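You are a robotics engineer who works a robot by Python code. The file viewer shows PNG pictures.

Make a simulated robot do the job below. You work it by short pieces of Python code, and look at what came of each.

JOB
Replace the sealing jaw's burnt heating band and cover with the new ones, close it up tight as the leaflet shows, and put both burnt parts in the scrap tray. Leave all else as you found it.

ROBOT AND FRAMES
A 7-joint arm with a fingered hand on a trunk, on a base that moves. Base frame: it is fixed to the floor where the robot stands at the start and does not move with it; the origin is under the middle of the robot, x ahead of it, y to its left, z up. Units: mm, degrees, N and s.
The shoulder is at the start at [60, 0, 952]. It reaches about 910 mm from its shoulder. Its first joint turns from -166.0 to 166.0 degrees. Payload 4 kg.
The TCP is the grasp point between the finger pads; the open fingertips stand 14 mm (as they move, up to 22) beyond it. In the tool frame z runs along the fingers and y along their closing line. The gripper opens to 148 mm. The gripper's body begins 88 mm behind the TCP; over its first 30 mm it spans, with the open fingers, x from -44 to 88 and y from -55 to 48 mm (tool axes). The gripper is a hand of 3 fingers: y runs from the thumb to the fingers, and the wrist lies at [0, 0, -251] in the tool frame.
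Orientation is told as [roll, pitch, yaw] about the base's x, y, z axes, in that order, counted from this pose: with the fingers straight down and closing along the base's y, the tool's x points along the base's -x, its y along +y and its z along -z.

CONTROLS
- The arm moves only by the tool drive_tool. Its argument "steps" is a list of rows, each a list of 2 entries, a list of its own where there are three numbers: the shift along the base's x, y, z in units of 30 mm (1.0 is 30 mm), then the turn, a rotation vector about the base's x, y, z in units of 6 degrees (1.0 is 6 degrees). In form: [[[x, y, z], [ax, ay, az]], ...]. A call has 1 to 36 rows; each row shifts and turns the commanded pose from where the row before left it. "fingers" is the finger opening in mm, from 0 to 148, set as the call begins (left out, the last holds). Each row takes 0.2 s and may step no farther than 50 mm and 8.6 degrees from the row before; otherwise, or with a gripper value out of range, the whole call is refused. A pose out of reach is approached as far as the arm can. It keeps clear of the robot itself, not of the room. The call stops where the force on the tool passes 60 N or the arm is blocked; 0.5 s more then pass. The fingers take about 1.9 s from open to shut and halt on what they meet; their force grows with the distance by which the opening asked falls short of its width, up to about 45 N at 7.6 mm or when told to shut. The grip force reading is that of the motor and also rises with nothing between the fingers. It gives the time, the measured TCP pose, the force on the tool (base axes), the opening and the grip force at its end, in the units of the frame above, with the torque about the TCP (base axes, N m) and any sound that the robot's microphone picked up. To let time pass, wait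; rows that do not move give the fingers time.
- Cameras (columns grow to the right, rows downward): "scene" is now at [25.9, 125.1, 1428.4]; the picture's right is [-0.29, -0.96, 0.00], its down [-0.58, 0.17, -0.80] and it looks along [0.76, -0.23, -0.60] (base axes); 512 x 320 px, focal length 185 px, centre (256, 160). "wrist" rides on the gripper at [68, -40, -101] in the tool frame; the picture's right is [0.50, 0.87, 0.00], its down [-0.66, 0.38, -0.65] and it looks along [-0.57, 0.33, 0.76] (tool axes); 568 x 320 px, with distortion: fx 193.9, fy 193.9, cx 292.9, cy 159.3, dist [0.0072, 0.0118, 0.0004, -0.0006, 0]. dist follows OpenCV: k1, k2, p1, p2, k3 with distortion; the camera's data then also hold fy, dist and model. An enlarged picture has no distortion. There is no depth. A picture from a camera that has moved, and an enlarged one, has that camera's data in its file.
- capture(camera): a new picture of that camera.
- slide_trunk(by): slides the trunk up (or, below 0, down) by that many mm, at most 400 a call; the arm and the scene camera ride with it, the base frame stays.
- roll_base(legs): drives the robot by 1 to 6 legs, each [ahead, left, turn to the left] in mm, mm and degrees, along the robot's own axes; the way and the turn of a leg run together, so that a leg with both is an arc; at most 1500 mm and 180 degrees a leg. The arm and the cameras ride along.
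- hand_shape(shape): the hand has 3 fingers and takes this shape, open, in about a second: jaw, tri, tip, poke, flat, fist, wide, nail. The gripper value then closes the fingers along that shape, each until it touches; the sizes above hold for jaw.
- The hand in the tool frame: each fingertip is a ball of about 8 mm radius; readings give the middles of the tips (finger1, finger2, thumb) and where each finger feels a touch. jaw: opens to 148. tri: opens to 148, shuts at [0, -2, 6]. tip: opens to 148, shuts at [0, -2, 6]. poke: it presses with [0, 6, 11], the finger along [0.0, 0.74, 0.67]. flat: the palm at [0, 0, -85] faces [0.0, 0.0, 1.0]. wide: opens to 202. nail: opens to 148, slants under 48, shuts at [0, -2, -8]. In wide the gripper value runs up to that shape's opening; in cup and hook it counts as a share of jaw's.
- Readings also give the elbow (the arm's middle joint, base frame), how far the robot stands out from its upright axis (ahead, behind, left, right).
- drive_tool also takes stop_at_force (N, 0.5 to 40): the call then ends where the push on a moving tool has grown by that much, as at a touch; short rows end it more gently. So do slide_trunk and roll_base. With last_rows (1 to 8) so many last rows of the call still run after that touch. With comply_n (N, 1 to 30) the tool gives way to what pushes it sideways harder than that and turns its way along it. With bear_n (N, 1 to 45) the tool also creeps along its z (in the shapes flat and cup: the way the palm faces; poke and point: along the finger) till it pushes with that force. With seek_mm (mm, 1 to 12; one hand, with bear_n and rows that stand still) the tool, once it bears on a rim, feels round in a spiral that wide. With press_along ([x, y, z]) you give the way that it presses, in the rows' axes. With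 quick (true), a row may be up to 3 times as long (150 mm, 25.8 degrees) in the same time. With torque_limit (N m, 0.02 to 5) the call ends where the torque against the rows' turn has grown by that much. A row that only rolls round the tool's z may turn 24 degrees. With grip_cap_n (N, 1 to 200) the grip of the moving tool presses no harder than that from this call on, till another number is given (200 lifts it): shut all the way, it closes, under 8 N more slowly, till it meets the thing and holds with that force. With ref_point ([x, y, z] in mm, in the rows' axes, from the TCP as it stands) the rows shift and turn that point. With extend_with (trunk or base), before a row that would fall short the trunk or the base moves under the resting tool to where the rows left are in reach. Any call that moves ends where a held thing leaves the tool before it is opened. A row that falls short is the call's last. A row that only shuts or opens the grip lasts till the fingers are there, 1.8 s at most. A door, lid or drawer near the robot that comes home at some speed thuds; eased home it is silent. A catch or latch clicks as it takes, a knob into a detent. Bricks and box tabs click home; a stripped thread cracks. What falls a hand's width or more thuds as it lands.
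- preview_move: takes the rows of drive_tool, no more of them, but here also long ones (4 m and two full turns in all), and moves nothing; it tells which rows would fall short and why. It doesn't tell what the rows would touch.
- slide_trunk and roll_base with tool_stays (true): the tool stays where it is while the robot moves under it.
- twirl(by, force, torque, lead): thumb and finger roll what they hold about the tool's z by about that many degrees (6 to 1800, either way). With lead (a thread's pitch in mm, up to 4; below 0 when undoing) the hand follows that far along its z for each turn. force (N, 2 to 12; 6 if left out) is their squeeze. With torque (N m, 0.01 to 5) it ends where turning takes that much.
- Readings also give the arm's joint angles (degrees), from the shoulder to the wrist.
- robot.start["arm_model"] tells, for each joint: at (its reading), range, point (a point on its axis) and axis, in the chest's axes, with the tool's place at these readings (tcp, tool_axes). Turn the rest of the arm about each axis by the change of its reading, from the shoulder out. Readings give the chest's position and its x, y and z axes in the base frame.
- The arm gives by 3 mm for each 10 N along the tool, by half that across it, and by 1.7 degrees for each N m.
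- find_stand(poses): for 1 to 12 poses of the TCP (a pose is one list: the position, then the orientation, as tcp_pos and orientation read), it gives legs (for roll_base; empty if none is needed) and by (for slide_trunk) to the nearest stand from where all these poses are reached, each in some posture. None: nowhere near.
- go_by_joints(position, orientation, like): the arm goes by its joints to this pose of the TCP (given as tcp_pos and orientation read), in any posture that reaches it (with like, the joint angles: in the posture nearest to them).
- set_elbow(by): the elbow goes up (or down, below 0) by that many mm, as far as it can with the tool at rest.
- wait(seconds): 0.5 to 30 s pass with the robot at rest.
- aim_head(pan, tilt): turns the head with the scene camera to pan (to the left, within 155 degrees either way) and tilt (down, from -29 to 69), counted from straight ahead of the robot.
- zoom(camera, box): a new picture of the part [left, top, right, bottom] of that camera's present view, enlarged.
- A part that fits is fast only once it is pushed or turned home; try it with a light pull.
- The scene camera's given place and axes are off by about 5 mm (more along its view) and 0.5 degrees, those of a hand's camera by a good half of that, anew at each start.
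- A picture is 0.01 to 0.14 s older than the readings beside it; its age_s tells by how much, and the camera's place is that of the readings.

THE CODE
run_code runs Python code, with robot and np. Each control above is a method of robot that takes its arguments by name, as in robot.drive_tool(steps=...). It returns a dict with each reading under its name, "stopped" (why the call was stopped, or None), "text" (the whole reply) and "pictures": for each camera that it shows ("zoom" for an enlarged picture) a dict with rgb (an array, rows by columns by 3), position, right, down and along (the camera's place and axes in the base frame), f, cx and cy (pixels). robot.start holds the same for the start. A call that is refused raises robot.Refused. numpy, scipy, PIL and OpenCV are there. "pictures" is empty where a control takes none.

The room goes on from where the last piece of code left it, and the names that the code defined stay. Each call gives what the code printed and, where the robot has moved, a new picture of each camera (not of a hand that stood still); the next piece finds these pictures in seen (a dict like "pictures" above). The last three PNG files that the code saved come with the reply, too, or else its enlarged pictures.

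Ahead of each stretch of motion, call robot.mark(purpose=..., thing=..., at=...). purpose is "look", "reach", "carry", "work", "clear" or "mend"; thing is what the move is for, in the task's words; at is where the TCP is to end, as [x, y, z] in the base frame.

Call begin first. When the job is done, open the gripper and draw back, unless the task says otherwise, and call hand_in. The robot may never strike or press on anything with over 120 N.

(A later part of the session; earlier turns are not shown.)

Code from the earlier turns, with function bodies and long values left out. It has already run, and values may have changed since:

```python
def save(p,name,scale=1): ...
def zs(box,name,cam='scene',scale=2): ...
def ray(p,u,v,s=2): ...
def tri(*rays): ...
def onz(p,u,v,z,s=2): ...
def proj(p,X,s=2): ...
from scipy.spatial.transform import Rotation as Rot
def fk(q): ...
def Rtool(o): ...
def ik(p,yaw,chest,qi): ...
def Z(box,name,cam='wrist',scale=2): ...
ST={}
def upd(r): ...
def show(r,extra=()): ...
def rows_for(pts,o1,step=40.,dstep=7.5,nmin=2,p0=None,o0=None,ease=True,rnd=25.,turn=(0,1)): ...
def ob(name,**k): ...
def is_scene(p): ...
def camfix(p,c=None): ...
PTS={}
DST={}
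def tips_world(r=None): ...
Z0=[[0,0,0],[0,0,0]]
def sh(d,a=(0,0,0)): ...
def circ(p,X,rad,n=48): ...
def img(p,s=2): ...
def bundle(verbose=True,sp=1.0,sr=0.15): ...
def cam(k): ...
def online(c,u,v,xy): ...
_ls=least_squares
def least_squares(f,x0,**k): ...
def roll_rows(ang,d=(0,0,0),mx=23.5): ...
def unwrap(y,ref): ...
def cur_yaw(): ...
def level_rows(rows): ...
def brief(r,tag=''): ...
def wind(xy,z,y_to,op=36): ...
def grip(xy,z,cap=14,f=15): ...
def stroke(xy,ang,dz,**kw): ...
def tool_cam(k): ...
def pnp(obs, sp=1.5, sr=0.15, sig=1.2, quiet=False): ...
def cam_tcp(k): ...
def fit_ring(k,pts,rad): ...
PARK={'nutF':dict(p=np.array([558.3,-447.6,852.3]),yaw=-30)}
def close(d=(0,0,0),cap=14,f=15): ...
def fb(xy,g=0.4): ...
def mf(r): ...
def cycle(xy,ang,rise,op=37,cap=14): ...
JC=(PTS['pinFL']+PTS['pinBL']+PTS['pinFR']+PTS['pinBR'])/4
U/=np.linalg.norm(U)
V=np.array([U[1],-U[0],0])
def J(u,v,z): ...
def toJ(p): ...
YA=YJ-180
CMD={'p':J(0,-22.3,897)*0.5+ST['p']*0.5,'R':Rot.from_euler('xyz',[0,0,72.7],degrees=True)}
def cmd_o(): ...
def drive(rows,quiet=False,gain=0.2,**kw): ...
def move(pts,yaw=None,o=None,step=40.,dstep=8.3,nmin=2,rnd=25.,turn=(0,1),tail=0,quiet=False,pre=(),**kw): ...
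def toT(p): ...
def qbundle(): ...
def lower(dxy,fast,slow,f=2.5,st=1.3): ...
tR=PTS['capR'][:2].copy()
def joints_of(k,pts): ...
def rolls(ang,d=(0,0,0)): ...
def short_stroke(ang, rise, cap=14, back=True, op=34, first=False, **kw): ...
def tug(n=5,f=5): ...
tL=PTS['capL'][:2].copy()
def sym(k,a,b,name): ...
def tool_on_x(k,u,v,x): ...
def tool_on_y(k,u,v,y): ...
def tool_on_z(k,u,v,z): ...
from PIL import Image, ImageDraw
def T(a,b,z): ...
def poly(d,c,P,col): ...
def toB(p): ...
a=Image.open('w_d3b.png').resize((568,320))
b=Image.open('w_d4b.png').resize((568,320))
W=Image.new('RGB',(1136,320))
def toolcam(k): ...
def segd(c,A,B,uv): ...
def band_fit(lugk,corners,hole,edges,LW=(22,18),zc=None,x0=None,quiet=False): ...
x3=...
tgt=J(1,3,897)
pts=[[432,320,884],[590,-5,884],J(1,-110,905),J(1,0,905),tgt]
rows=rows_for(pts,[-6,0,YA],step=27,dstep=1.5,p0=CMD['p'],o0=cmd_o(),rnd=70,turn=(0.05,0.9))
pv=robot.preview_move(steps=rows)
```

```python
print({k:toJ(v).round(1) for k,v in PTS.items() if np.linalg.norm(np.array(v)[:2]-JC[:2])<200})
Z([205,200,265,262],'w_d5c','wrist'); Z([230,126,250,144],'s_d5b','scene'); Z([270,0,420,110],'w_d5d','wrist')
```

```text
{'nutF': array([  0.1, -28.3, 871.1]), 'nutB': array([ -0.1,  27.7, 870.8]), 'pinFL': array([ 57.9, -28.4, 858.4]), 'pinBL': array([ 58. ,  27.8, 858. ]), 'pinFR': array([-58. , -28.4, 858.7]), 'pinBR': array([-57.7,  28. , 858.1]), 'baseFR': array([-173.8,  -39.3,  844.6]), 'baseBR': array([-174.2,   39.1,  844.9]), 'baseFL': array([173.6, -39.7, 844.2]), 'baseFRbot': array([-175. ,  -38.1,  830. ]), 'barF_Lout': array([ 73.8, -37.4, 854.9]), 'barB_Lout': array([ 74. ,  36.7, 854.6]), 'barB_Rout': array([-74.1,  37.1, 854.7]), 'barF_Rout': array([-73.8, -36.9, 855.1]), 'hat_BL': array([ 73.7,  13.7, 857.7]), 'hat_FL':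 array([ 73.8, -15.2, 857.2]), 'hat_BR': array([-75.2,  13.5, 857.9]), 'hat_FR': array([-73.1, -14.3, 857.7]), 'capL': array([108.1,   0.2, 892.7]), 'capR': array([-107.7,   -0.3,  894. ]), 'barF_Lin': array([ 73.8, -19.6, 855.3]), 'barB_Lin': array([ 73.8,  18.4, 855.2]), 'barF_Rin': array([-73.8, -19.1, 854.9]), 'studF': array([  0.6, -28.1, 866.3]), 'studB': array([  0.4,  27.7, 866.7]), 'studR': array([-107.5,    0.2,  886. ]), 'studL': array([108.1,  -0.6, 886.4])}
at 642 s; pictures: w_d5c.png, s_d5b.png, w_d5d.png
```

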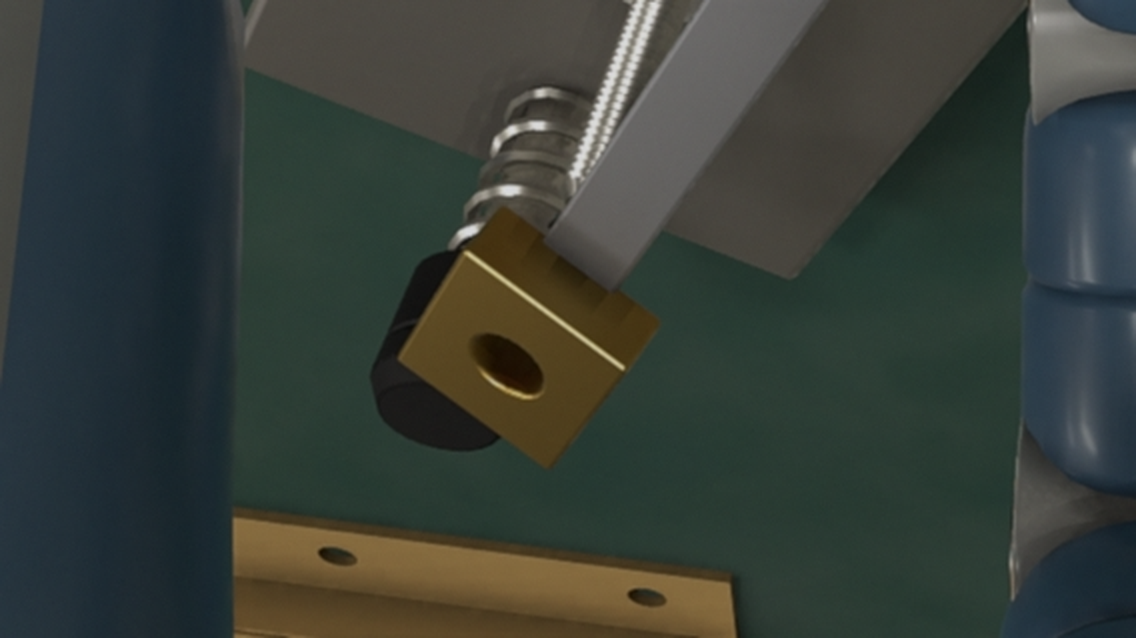

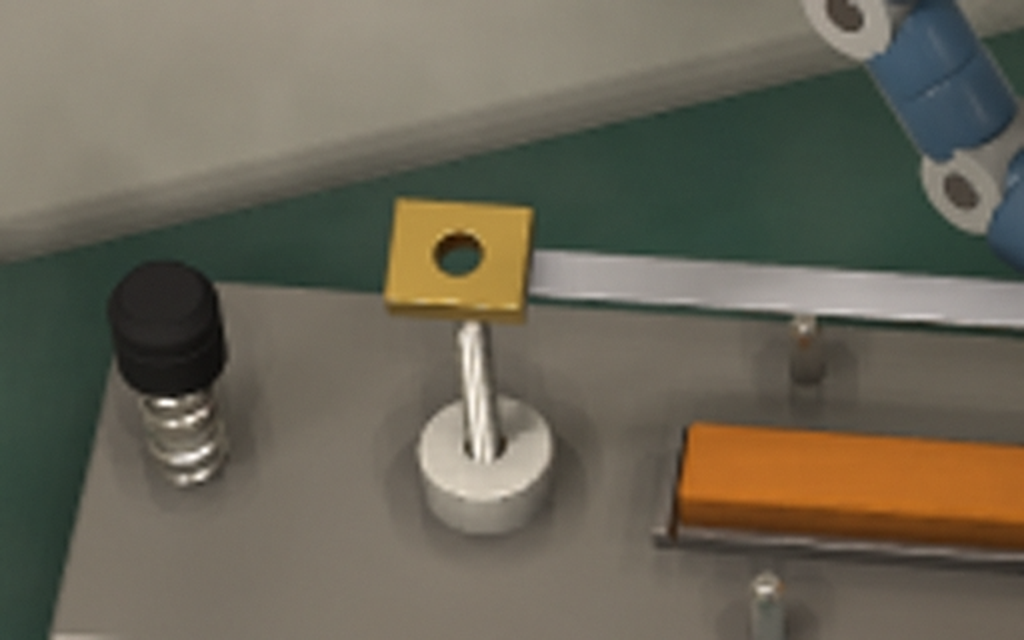

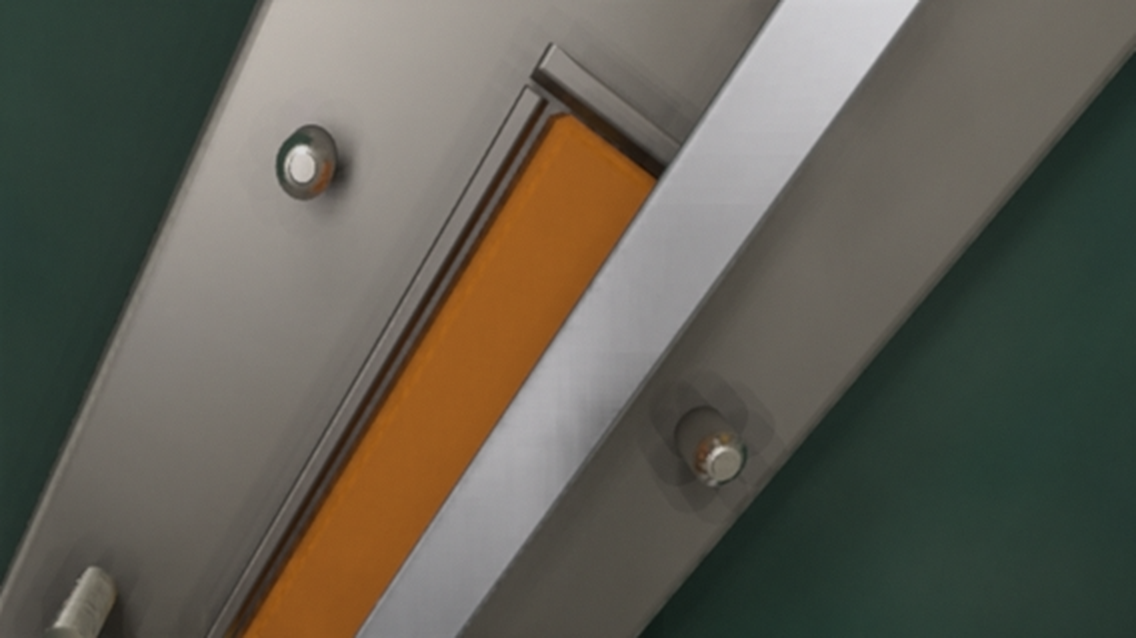

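```python
pnp([('w_d5d',(301,165),'pinFL'),('w_d5d',(723,461),'pinBL'),('w_d5a',(421,270),'studF'),('w_d5c',(792,279),'baseBR'),('w_d5a',(282,502),'baseFR'),('w_d5a',(569,325),'studB')])
print(cam_tcp('w_d5a'), toJ(cam_tcp('w_d5a')[0]))
RJ=np.stack([U,V,[0,0,-1]],1) if len(U)==3 else None
print(np.linalg.det(RJ))
def band_world(kl,top,hole,low,edges,ks=None,stop=None,shole=None,soff=(0,0),free=True):
    cl=cam(kl)
    def f(x):
        L,Wd,H=x[6:9]; R=RJ@Rot.from_rotvec(np.radians(x[3:6])).as_matrix(); o=J(*x[:3]); X=lambda p:o+R@np.array(p,float)
        P=[[-108+L/2,-Wd/2,-H],[-108+L/2,Wd/2,-H],[-108-L/2,Wd/2,-H],[-108-L/2,-Wd/2,-H],[-108,0,-H],[-108+L/2,-Wd/2,0.8],[-108+L/2,Wd/2,0.8]]
        res=[(proj(cl,X(p))-np.array(uv)-0.5)/2 for p,uv in zip(P,list(top)+[hole]+list(low)) if uv is not None]
        res.append([segd(cam(k),X([-50,s*x[9],0]),X([50,s*x[9],0]),uv)/1.5 for k,s,uv in edges])
        if ks:
            P=[[108+L/2,Wd/2,-H],[108-L/2,Wd/2,-H],[108-L/2,-Wd/2,-H],[108+L/2,-Wd/2,-H],[108,0,-H]]
            res+=[(proj(cam(ks),X(p))+soff-np.array(uv)-0.5)/2.5 for p,uv in zip(P,list(stop)+[shole]) if uv is not None]
        res.append([(L-22)/1,(Wd-18)/0.5,(H-4.8)/0.5,(x[9]-4)/0.1])
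        return np.concatenate(res)
    s=_ls(f,np.array([0,0,ST['p'][2],0,0,0,22,18,4.8,4])); x=s.x
    R=RJ@Rot.from_rotvec(np.radians(x[3:6])).as_matrix(); o=J(*x[:3])
    print('centre',x[:3],'rot',x[3:6],'dims',x[6:]); print('res',s.fun.round(1))
    print('hole bottoms L',toJ(o+R@[108,0,0.8]),'R',toJ(o+R@[-108,0,0.8]))
    return x
so=np.array([472.5,327.5])-proj(cam('s_d5b'),PTS['studL']); print(so, np.array([485.5,449.5])-proj(cam('s_d5b'),np.r_[PTS['studL'][:2],854]))
E=[('w_d5c',-1,(544,241)),('w_d5c',1,(612,291)),('w_d5c',-1,(704,0)),('w_d5c',1,(826,0)),('w_d5d',-1,(781,1)),('w_d5d',1,(921,1)),('w_d5d',-1,(356,637)),('w_d5d',1,(456,637))]
x=band_world('w_d5c',[(466,252),(624,370),(549,469),(398,359)],(507,365),[(503,206),(660,323)],E,'s_d5b',[(396,198),(535,207),(526,312),(384,301)],(458,254),so)
```

```text
pose fix [-0.79 -0.1   3.47] [ 0.53  0.01 -0.03] res [ 3.42 -0.35 -4.86 -6.84 -1.02 -1.74  0.57 -2.96 -1.76  0.67  3.54 29.48]
(array([ 868.11, -192.07,  898.97]), array([  -6.29,    0.5 , -107.28])) [ -0.37   3.37 898.97]
1.0
[ 2.88 10.93] [0.84 1.56]
centre [  0.2   -0.85 901.42] rot [-16.68  -0.04  -0.15] dims [21.44 17.45  4.59  3.81]
res [-0.5 -1.2  1.  -0.5 -1.   1.  -0.8  0.2  0.2 -0.5 -0.2 -0.1 -0.3 -0.5  0.   1.1  0.6  0.3 -0.6  0.1 -0.5  0.4  1.3  0.3 -0.4  0.4 -1.7 -1.1  0.8 -0.5  0.9
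 -0.1 -0.6 -1.1 -0.4 -1.9]
hole bottoms L [108.2   -0.89 900.54] R [-107.8    -0.35  900.77]
at 642 s; pictures: none, as the robot has not moved
```

```python
pnp([('w_d5d',(301,165),'pinFL'),('w_d5d',(723,461),'pinBL'),('w_d5a',(421,270),'studF'),('w_d5c',(792,279),'baseBR'),('w_d5a',(282,502),'baseFR'),('w_d5a',(383,468),np.r_[PTS['studR'][:2],854])])
print(toJ(cam_tcp('w_d5a')[0]),cam_tcp('w_d5a')[1],toJ(CMD['p']))
so=np.array([0.8,1.0])
x=band_world('w_d5c',[(466,252),(624,370),(549,469),(398,359)],(507,365),[(503,206),(660,323)],E,'s_d5b',[(396,198),(535,207),(526,312),(384,301)],(458,254),so)
x=band_world('w_d5c',[(466,252),(624,370),(549,469),(398,359)],(507,365),[(503,206),(660,323)],E)
def overlay(k,lines,name=None,col='cyan'):
    im=Image.open(k+'.png').convert('RGB'); d=ImageDraw.Draw(im); c=cam(k)
    for L in lines: d.line([tuple(proj(c,p)-0.5) for p in L],fill=col,width=1)
    im.save((name or k+'o')+'.png')
def ring(c,r,z,n=24): return [np.array([c[0]+r*np.cos(a),c[1]+r*np.sin(a),z]) for a in np.linspace(0,2*np.pi,n+1)]
def studl(c): return [ring(c,10,854),ring(c,3,884.5),[np.r_[c[:2],854],np.r_[c[:2],900]]]
Z([205,170,275,240],'w_d5e','wrist'); DST['w_d5e']=DST['w_d5a']
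overlay('w_d5e',studl(PTS['studR'])); overlay('s_d5b',studl(PTS['studL']))
```

```text
pose fix [-0.19  1.01  1.04] [ 0.05  0.23 -0.01] res [ 1.48  0.54 -0.68 -1.61 -2.76  0.6  -0.58 -1.96 -2.15  0.7   4.15  9.07]
[ -0.04   3.52 897.14] [  -6.35   -0.01 -107.25] [  0.89   2.93 896.9 ]
centre [  0.04  -0.71 899.68] rot [-16.6   -0.34  -0.27] dims [21.57 17.49  4.61  3.81]
res [-0.6 -1.1  0.9 -0.4 -1.   0.9 -0.7  0.1  0.2 -0.5 -0.2 -0.1 -0.3 -0.5  0.1  1.   0.7  0.2 -0.7  0.2 -0.5  0.4  1.1  0.5 -0.3  0.3 -1.6 -1.2  0.8 -0.3  0.9
 -0.  -0.4 -1.  -0.4 -1.9]
hole bottoms L [108.04  -0.89 898.2 ] R [-107.96   -0.09  899.62]
centre [ -7.73   0.52 894.79] rot [-16.43  -0.61  -0.23] dims [21.82 18.15  4.96  3.97]
res [-0.8 -0.2  0.3 -0.2 -0.6  0.1 -0.2 -0.2  0.2 -0.5 -0.2  0.3 -0.6 -0.6  0.2  0.8  0.8  0.  -0.1 -0.1 -0.2  0.3 -0.2  0.3  0.3 -0.3]
hole bottoms L [100.25   0.48 892.84] R [-115.73    1.02  895.21]
at 642 s; pictures: w_d5e.png, w_d5eo.png, s_d5bo.png
```

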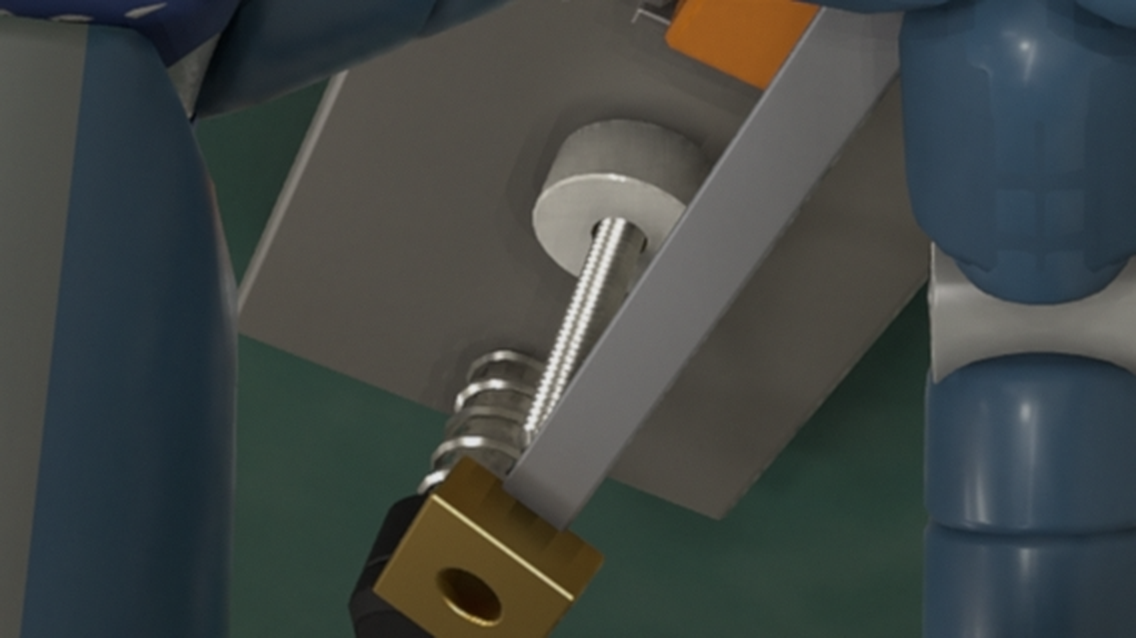

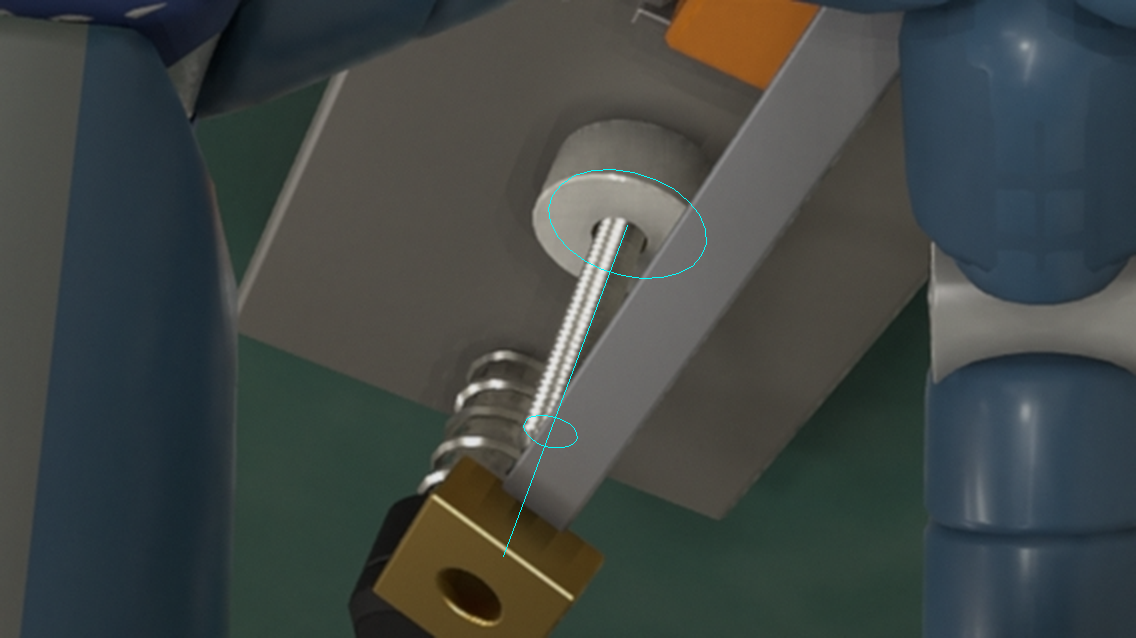

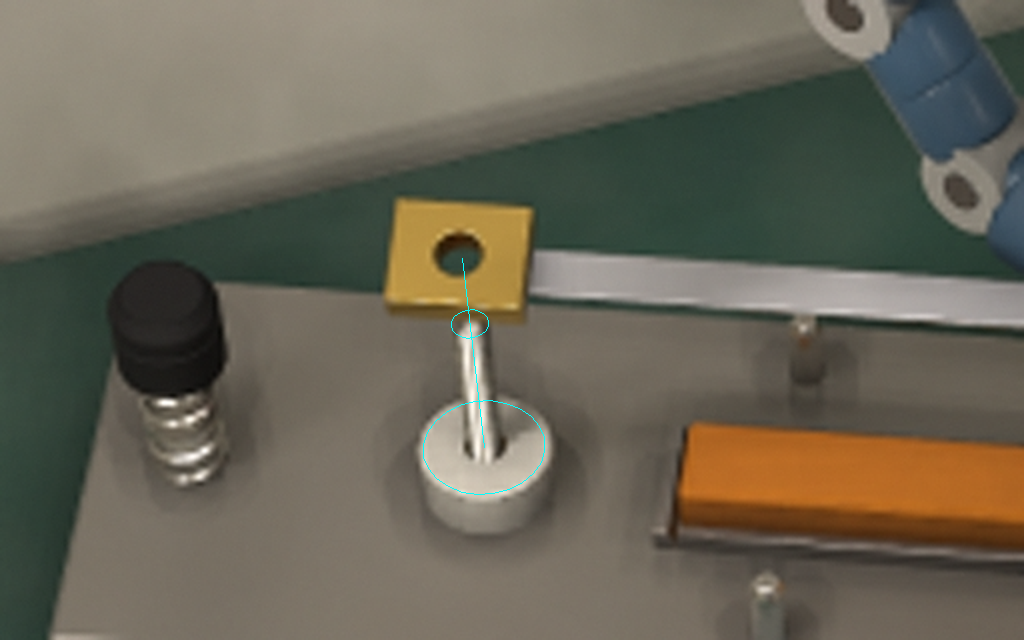

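```python
pnp([('w_d5d',(301,165),'pinFL'),('w_d5d',(723,461),'pinBL'),('w_d5a',(421,270),'studF'),('w_d5e',(722,519),'baseBR'),('w_d5e',(237,327),'baseFR'),('w_d5e',(619,235),np.r_[PTS['studR'][:2],853.5])],sig=2)
print(toJ(cam_tcp('w_d5a')[0]),cam_tcp('w_d5a')[1],toJ(CMD['p']))
so=np.array([1.5,1.5])
x=band_world('w_d5c',[(466,252),(624,370),(549,469),(398,359)],(507,365),[(503,206),(660,323)],E,'s_d5b',[(396,198),(535,207),(526,312),(384,301)],(458,254),so)
overlay('w_d5e',studl(PTS['studR']))
```

```text
pose fix [-0.29  1.34 -0.36] [-0.09  0.09 -0.14] res [-1.33  1.14  0.86  0.   -3.97  2.52 -0.95  3.69 -6.78 -0.02  8.97 -5.69]
[  0.01   3.47 895.95] [  -6.18   -0.11 -107.38] [  0.89   2.93 896.9 ]
centre [  0.13  -0.98 899.31] rot [-16.73   0.01  -0.19] dims [21.75 17.48  4.63  3.78]
res [-0.7 -0.9  0.8 -0.2 -0.9  0.7 -0.6  0.   0.2 -0.5 -0.3 -0.1 -0.3 -0.5  0.3  0.8  0.8  0.1 -0.9  0.6 -0.6  0.6  0.8  0.4 -0.1  0.5 -1.4 -0.9  0.4 -0.3  0.8
  0.1 -0.3 -1.  -0.3 -2.2]
hole bottoms L [108.13  -1.11 898.51] R [-107.86   -0.39  898.59]
at 642 s; pictures: w_d5eo.png
```

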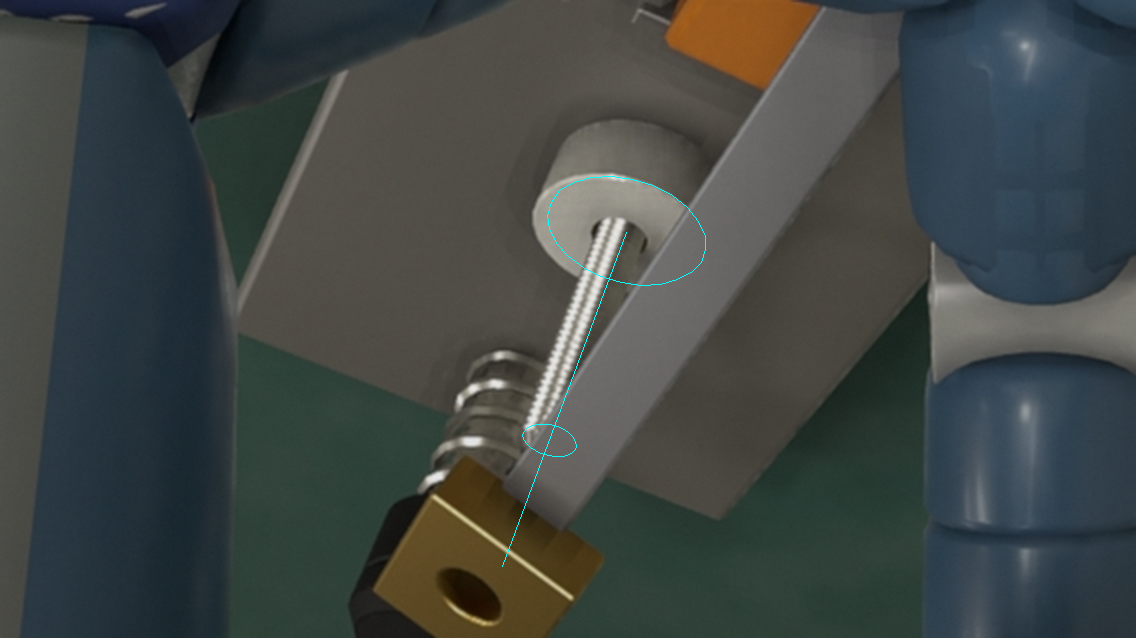

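```python
d=0.2*U+0.7*V
ax=U*5/3
rows=[sh(np.r_[d[:2]/3,-2.5],ax)]*3+[sh([0,0,-2])]+[sh([0,0,-1.6])]*6+[Z0]
r=drive(rows,stop_at_force=3)
Z([205,195,275,265],'w_d6c','wrist'); Z([230,126,250,144],'s_d6b','scene'); Z([200,0,440,260],'w_d6a','wrist')
```

```text
time=644.6 | tcp_pos=[868.9, -191.1, 878.3] | orientation=[-11.0, -0.2, -107.2] | contact_force=[0.2, -0.3, -1.4] | wrist_torque=[-0.03, -0.02, 0.0] | finger_gap=6.9 | finger_force=4.9 | fingertips=[[7.7, 5.5, -10.1], [-7.9, 5.1, -10.2], [0.0, -10.1, -8.7]] | stopped=None
    touch: [[5.1, -1.4, -5.5], [-5.5, 0.2, -5.0], [2.3, -7.7, -2.3]]
    joint angles: [4.6, 62.6, 4.1, 62.1, -1.1, 66.1, 15.6]
    joints allow a turn about the tool's z of: [180.0, -210.0]
    cmd [ 868.82 -190.82  877.9 ] [ -11.02   -0.05 -107.22]
at 645 s; pictures: scene, wrist, w_d6c.png, s_d6b.png, w_d6a.png
```

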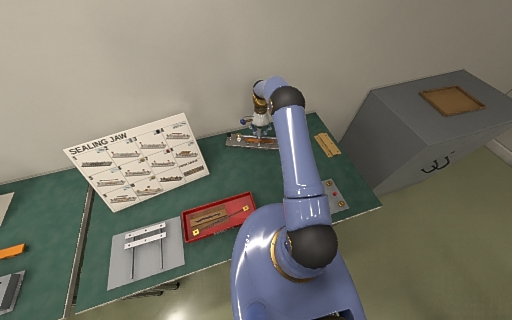

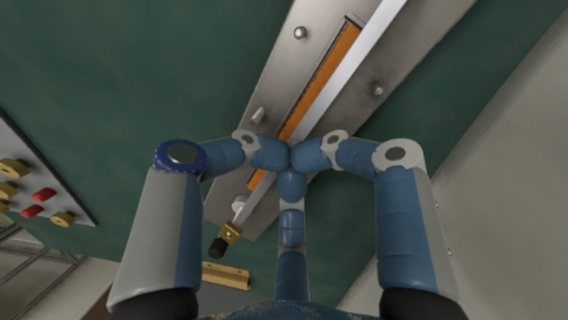

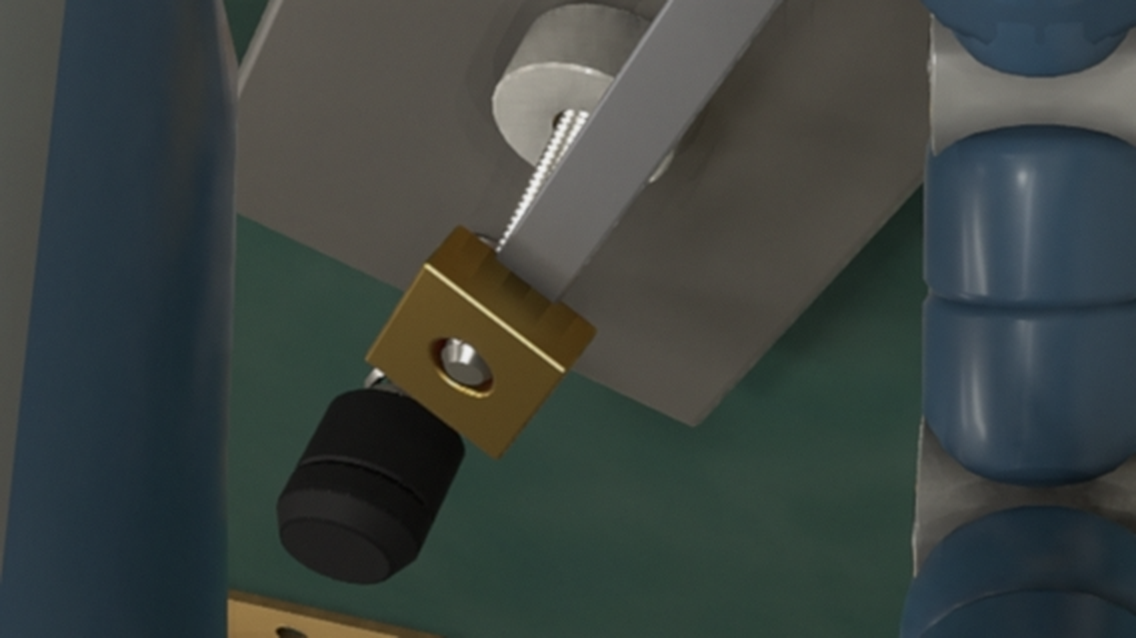

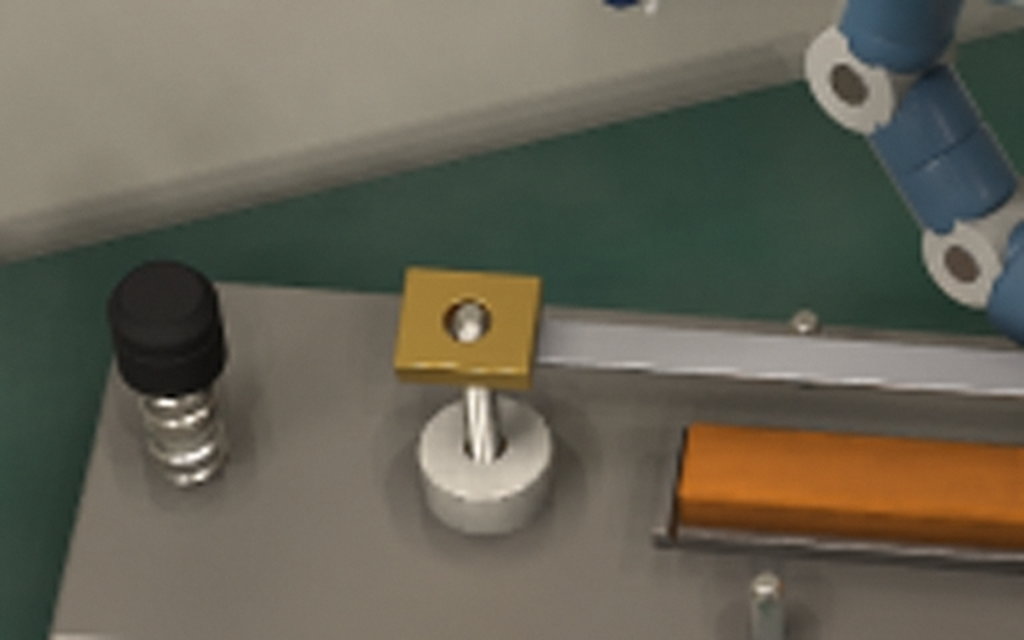

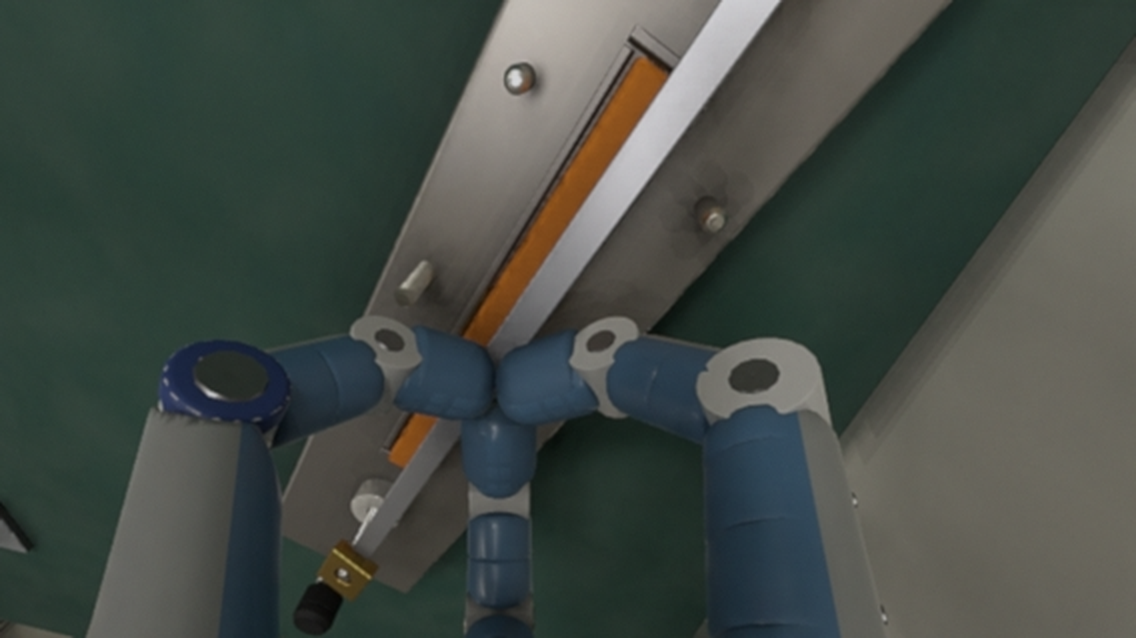

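```python
r=drive([sh([0,0,-2.5])]*7+[Z0],stop_at_force=3)
if not r['stopped']:
    robot.mark(purpose='clear',thing='new heating band',at=J(-5,0,895).round(1).tolist())
    r=drive([Z0,Z0,Z0,Z0,sh([0,0,3]),sh([0,0,8],-U*2),sh([0,0,12],-U*4),sh([0,0,12],-U*5)],fingers=19)
Z([200,0,440,260],'w_d7a','wrist'); Z([205,175,285,255],'w_d7c','wrist'); Z([225,120,275,155],'s_d7b','scene')
```

```text
time=646.5 | tcp_pos=[869.6, -191.1, 860.6] | orientation=[-11.0, -0.2, -107.2] | contact_force=[-0.4, 0.6, -0.2] | wrist_torque=[0.03, 0.03, 0.0] | finger_gap=6.9 | finger_force=5.2 | fingertips=[[7.7, 5.5, -10.1], [-7.9, 5.1, -10.2], [-0.8, -9.5, -8.5]] | stopped=None
    touch: [[4.6, -1.3, -5.0], [-5.1, -1.4, -5.1], [-2.2, -6.2, -2.2]]
    joint angles: [4.6, 64.5, 4.0, 61.7, -1.1, 64.5, 15.4]
    joints allow a turn about the tool's z of: [180.0, -210.0]
    cmd [ 868.98 -190.88  860.44] [ -11.01   -0.08 -107.22]
time=649.2 | tcp_pos=[867.0, -192.5, 895.4] | orientation=[-0.2, 0.1, -107.2] | contact_force=[-0.3, -0.3, -0.2] | wrist_torque=[-0.02, -0.01, -0.01] | finger_gap=18.3 | finger_force=0.1 | fingertips=[[15.9, 8.8, -8.1], [-15.2, 9.2, -8.1], [-0.2, -16.7, -8.5]] | stopped=None
    joint angles: [3.1, 52.3, 2.6, 79.2, -2.5, 48.7, 17.5]
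    joints allow a turn about the tool's z of: [190.0, -220.0]
    cmd [ 868.58 -191.2   895.43] [  -0.05   -0.04 -107.23]
at 649 s; pictures: scene, wrist, w_d7a.png, w_d7c.png, s_d7b.png
```

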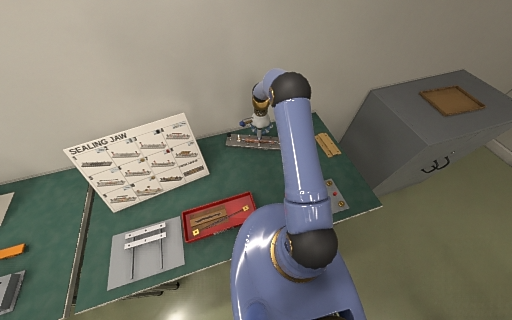

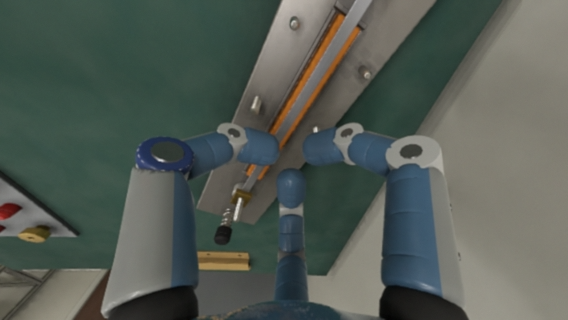

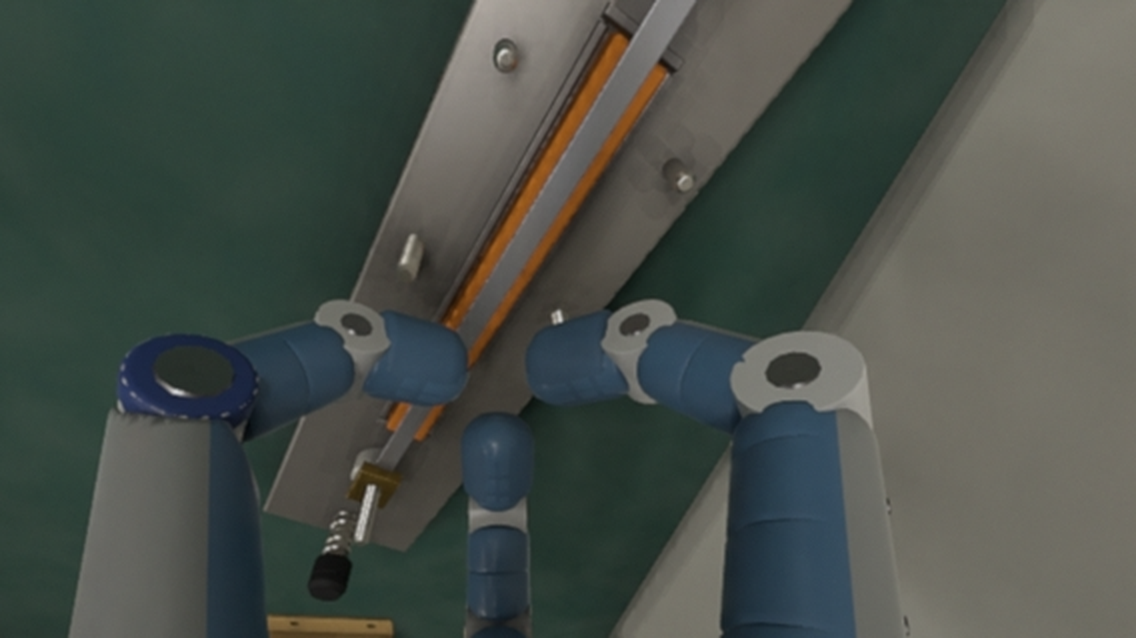

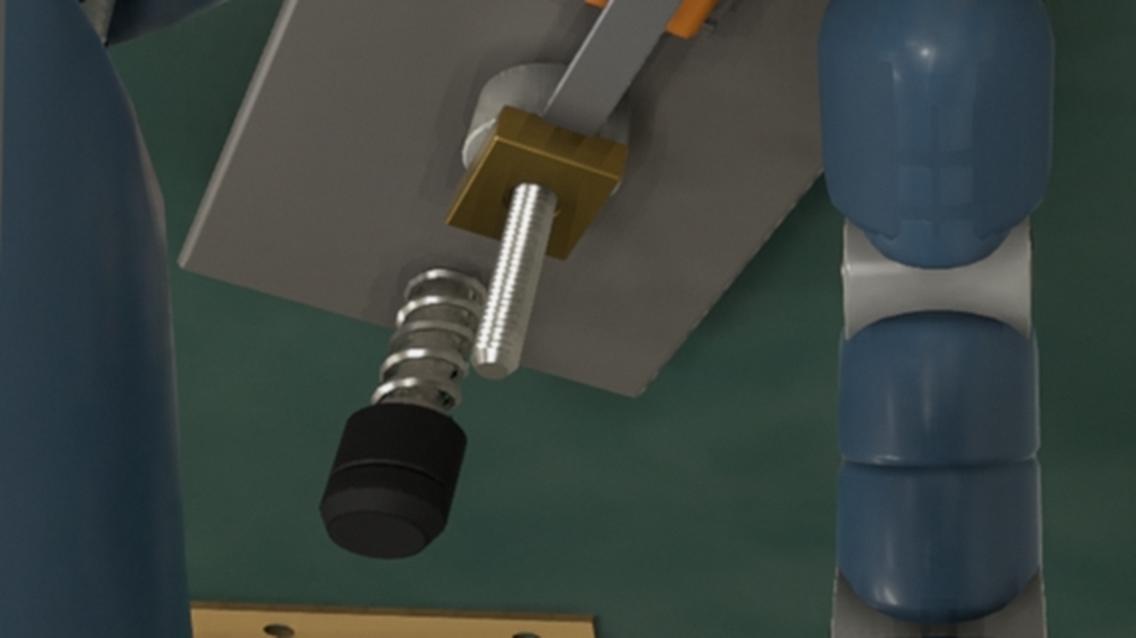

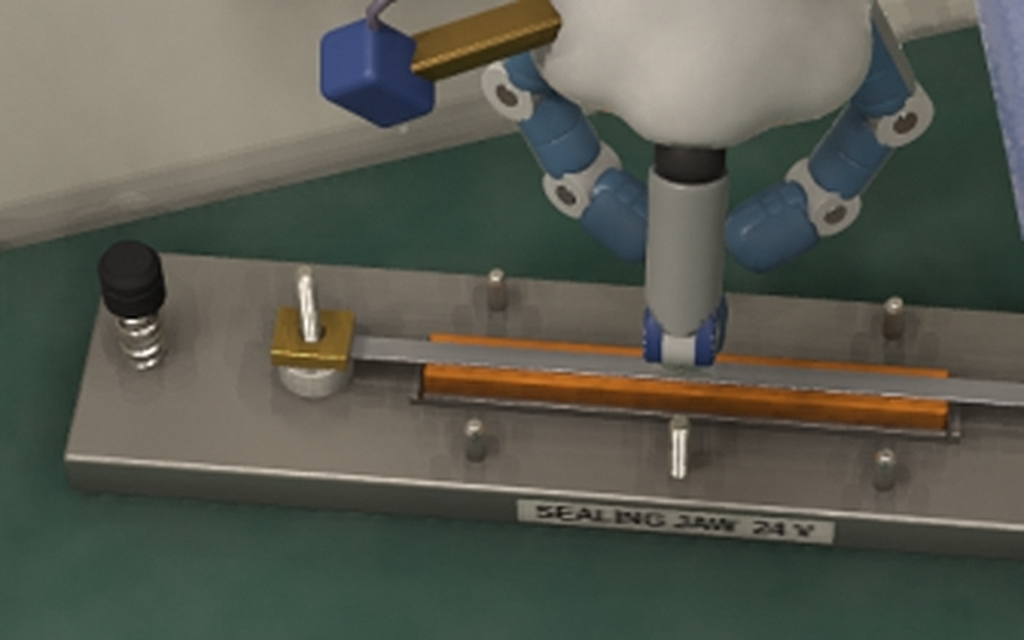

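```python
print(PARK); print({k:np.round(v,1) for k,v in PTS.items() if 'peg' in k.lower()}, tL,tR)
pk=np.array([504.3,-401.9,851.5])
robot.mark(purpose='reach',thing='left terminal thumb nut',at=pk.tolist())
r=upd(robot.hand_shape(shape='tip'))
r=move([[840,-215,915],[560,-385,915],[pk[0],pk[1],895],[pk[0],pk[1],873]],yaw=-54,fingers=32,grip_cap_n=14,tail=6,rnd=35,turn=(0.05,0.8))
Z([225,75,365,195],'w_e1','wrist'); Z([150,0,470,180],'w_e1p','wrist')
```

```text
{'nutF': {'p': array([ 558.3, -447.6,  852.3]), 'yaw': -30}, 'nutB': {'p': array([ 550.3, -346.8,  854. ]), 'yaw': 0}, 'barF': {'p': array([465.8, 337.3, 851. ]), 'yaw': -84.1}, 'barB': {'p': array([436.1, 334.2, 853. ]), 'yaw': -84.3}, 'capL': {'p': array([ 509.7, -452.2,  851.2]), 'yaw': -10}, 'capR': {'p': array([ 554.5, -396.8,  850.8]), 'yaw': -10}, 'nutR': {'p': array([ 458.2, -456.5,  850. ]), 'yaw': -10}, 'nutL': {'p': array([ 504.7, -402.4,  850.2]), 'yaw': -54}}
{'peg0': array([ 544. , -297.5,  840.4]), 'peg1': array([ 548.9, -347.3,  840.5]), 'peg2': array([ 554.1, -397. ,  840.3]), 'peg3': array([ 559. , -446.7,  840.3]), 'peg4': array([ 494.3, -302.5,  840.3]), 'peg5': array([ 499.4, -352.2,  840.4]), 'peg6': array([ 504.2, -401.8,  840.5]), 'peg7': array([ 509.2, -451.5,  840.8]), 'peg11': array([ 459.6, -456.4,  840.5]), 'peg10': array([ 454.7, -406.8,  840.6]), 'peg9': array([ 449.7, -357.4,  840.4])} [897.24 -87.58] [ 832.98 -293.6 ]
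time=654.1 | tcp_pos=[503.7, -402.0, 871.1] | orientation=[-0.2, 0.1, -53.9] | contact_force=[0.3, 0.8, -0.5] | wrist_torque=[0.0, -0.01, -0.03] | finger_gap=32.3 | finger_force=0.1 | fingertips=[[21.1, 12.1, 5.9], [-21.3, 12.1, 5.5], [1.0, -24.5, 5.7]] | stopped=None
    joint angles: [57.3, 29.0, 8.8, 140.0, -21.0, 12.3, -64.8]
    joints allow a turn about the tool's z of: [330.0, -150.0]
    cmd [ 504.21 -401.91  872.72] [ -0.03   0.01 -53.98]
at 654 s; pictures: scene, wrist, w_e1.png, w_e1p.png
```

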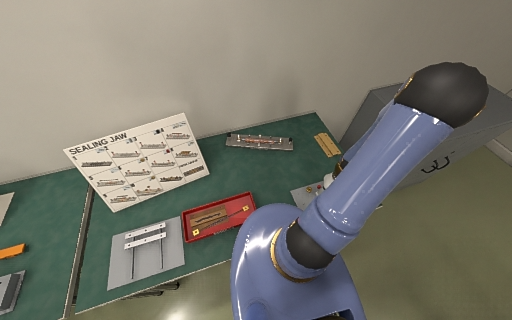

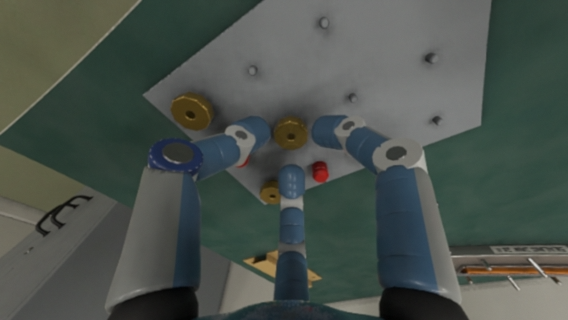

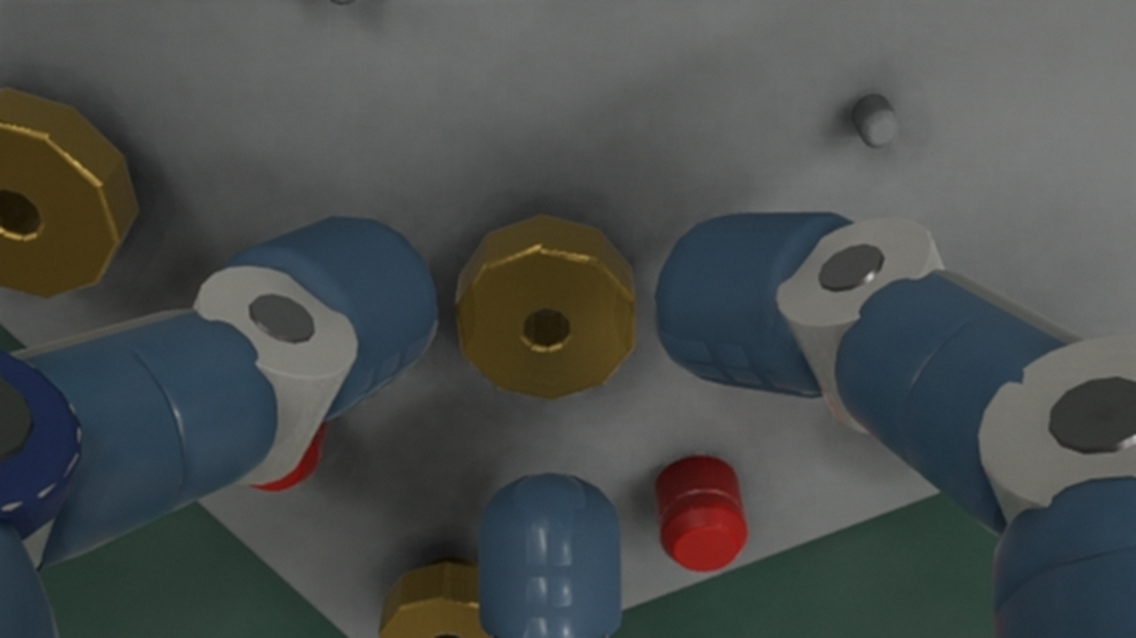

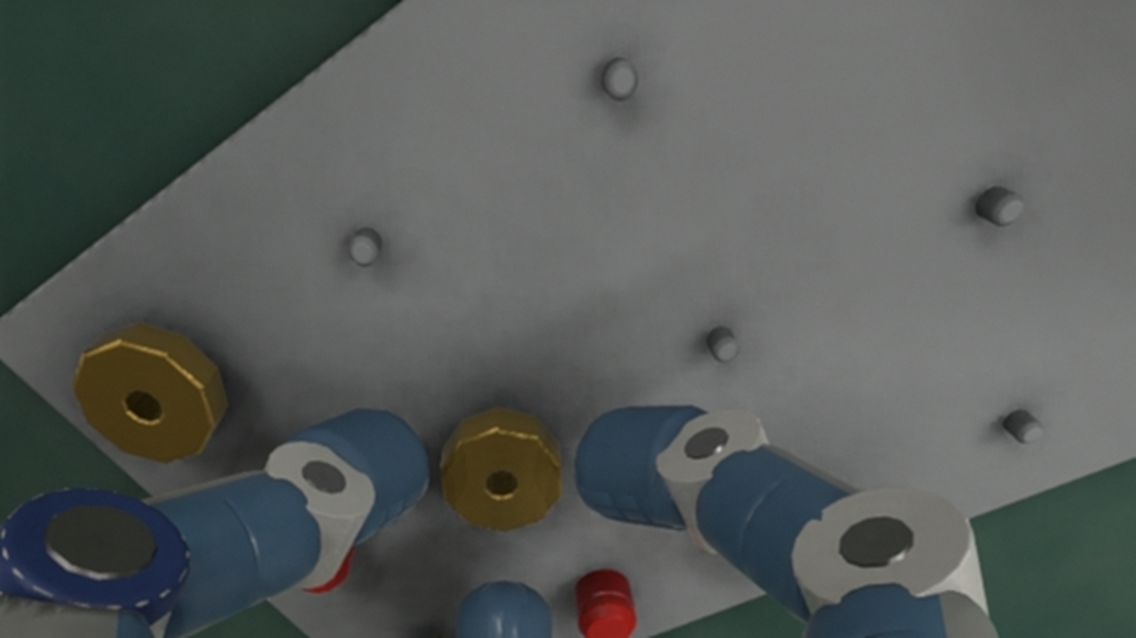

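```python
pnp([('w_e1p',(364,249),'peg10'),('w_e1p',(620,78),'peg9'),('w_e1p',(726,348),'peg5'),('w_e1p',(1009,209),'peg4'),('w_e1p',(1029,432),'peg0')])
tp,te=cam_tcp('w_e1'); n=onz(cam('w_e1'),546,329,850.4); nR=onz(cam('w_e1p'),143,407,850.4); print(tp,te,n,nR,CMD['p'])
d=n-tp; print(d)
dz=852.0-tp[2]
r=lower(np.clip(d[:2],-1.5,1.5)*0.7,-dz-4,4,f=4)
r=close(cap=14); show(r)
Z([250,110,340,180],'w_e2','wrist')
```

```text
pose fix [ 0.22 -0.19  0.32] [-0.05 -0.01  0.14] res [-0.83 -0.2   0.96  0.96 -0.16  0.55 -0.97 -1.06  1.02 -0.31]
[ 504.4  -401.8   872.23] [ -0.24   0.18 -53.86] [ 504.08 -402.49  850.4 ] [ 460.08 -457.58  850.4 ] [ 504.21 -401.91  872.72]
[ -0.32  -0.68 -21.83]
time=656.1 | tcp_pos=[503.7, -400.7, 852.0] | orientation=[-0.2, 0.1, -53.9] | contact_force=[-0.8, -0.2, 0.5] | wrist_torque=[0.0, -0.01, -0.02] | finger_gap=32.3 | finger_force=0.1 | fingertips=[[21.1, 12.1, 5.9], [-21.3, 12.1, 5.5], [1.0, -24.5, 5.7]] | stopped=None
    joint angles: [54.6, 32.9, 5.7, 139.4, -22.2, 8.6, -63.6]
    joints allow a turn about the tool's z of: [330.0, -160.0]
    cmd [ 503.93 -402.05  852.39] [ -0.06   0.03 -53.97]
time=657.5 | tcp_pos=[503.5, -400.7, 851.8] | orientation=[-0.2, 0.2, -53.9] | contact_force=[-0.6, -0.1, 0.3] | wrist_torque=[0.0, 0.02, 0.02] | finger_gap=20.1 | finger_force=10.1 | fingertips=[[15.4, 10.0, 4.2], [-16.4, 9.0, 4.8], [0.3, -16.3, 6.1]] | stopped=None
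    mean force: [-0.19, -0.14, -0.02]
    touch: [[11.8, 7.0, 5.4], [-10.0, 6.6, 4.7], [2.1, -11.0, 5.7]]
    joint angles: [54.5, 32.9, 5.6, 139.4, -22.2, 8.6, -63.6]
    joints allow a turn about the tool's z of: [330.0, -160.0]
at 658 s; pictures: scene, wrist, w_e2.png
```

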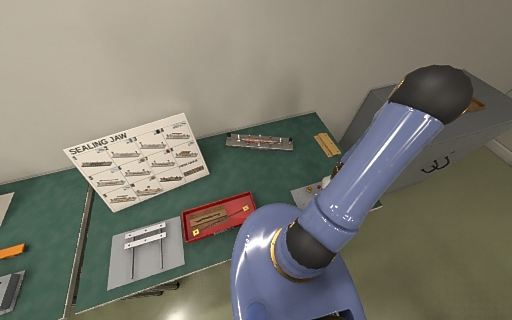

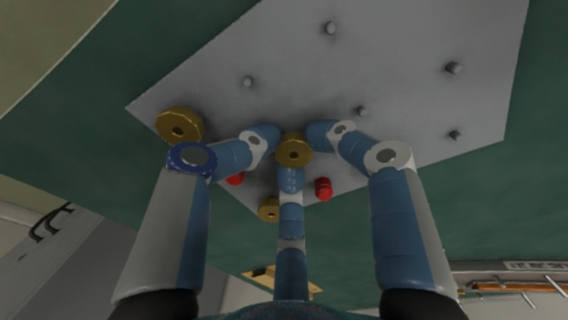

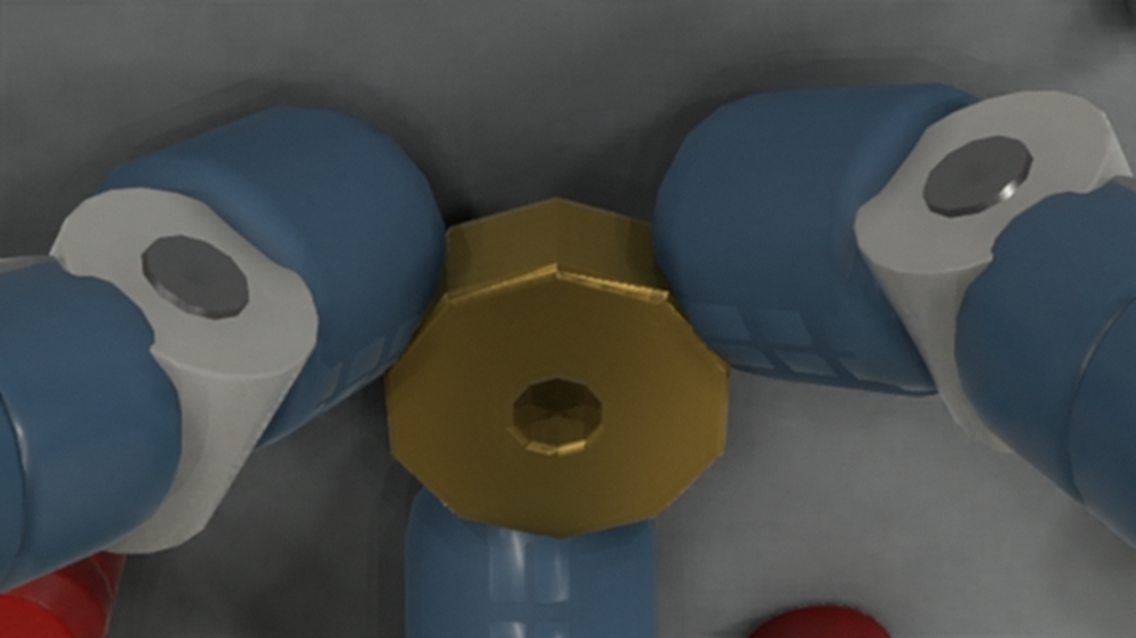

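```python
robot.mark(purpose='carry',thing='left terminal thumb nut',at=[897.2,-87.6,882])
p=CMD['p'].copy()
r=move([[p[0],p[1],895],[600,-330,925],[tL[0]-15,tL[1]-10,928],[tL[0],tL[1],913]],yaw=18.2,pre=[sh([0,0,3]),sh([0,0,6])],tail=6,rnd=30,turn=(0.1,0.9))
Z([250,110,340,180],'w_e3','wrist'); Z([150,0,470,220],'w_e3p','wrist')
```

```text
time=662.6 | tcp_pos=[896.7, -88.0, 912.7] | orientation=[0.1, 0.0, 18.1] | contact_force=[-0.1, 0.4, -0.1] | wrist_torque=[-0.02, 0.01, 0.02] | finger_gap=19.8 | finger_force=14.2 | fingertips=[[16.6, 8.9, 5.2], [-15.3, 9.2, 5.2], [-1.0, -15.3, 5.6]] | stopped=None
    touch: [[11.6, 7.2, 5.8], [-10.0, 8.3, 5.2], [2.4, -9.6, 5.2]]
    joint angles: [8.0, 60.8, 32.5, 66.4, -32.3, 61.3, -81.8]
    joints allow a turn about the tool's z of: [290.0, -100.0]
    cmd [897.16 -87.64 912.96] [ 0.01 -0.   18.19]
at 663 s; pictures: scene, wrist, w_e3.png, w_e3p.png
```

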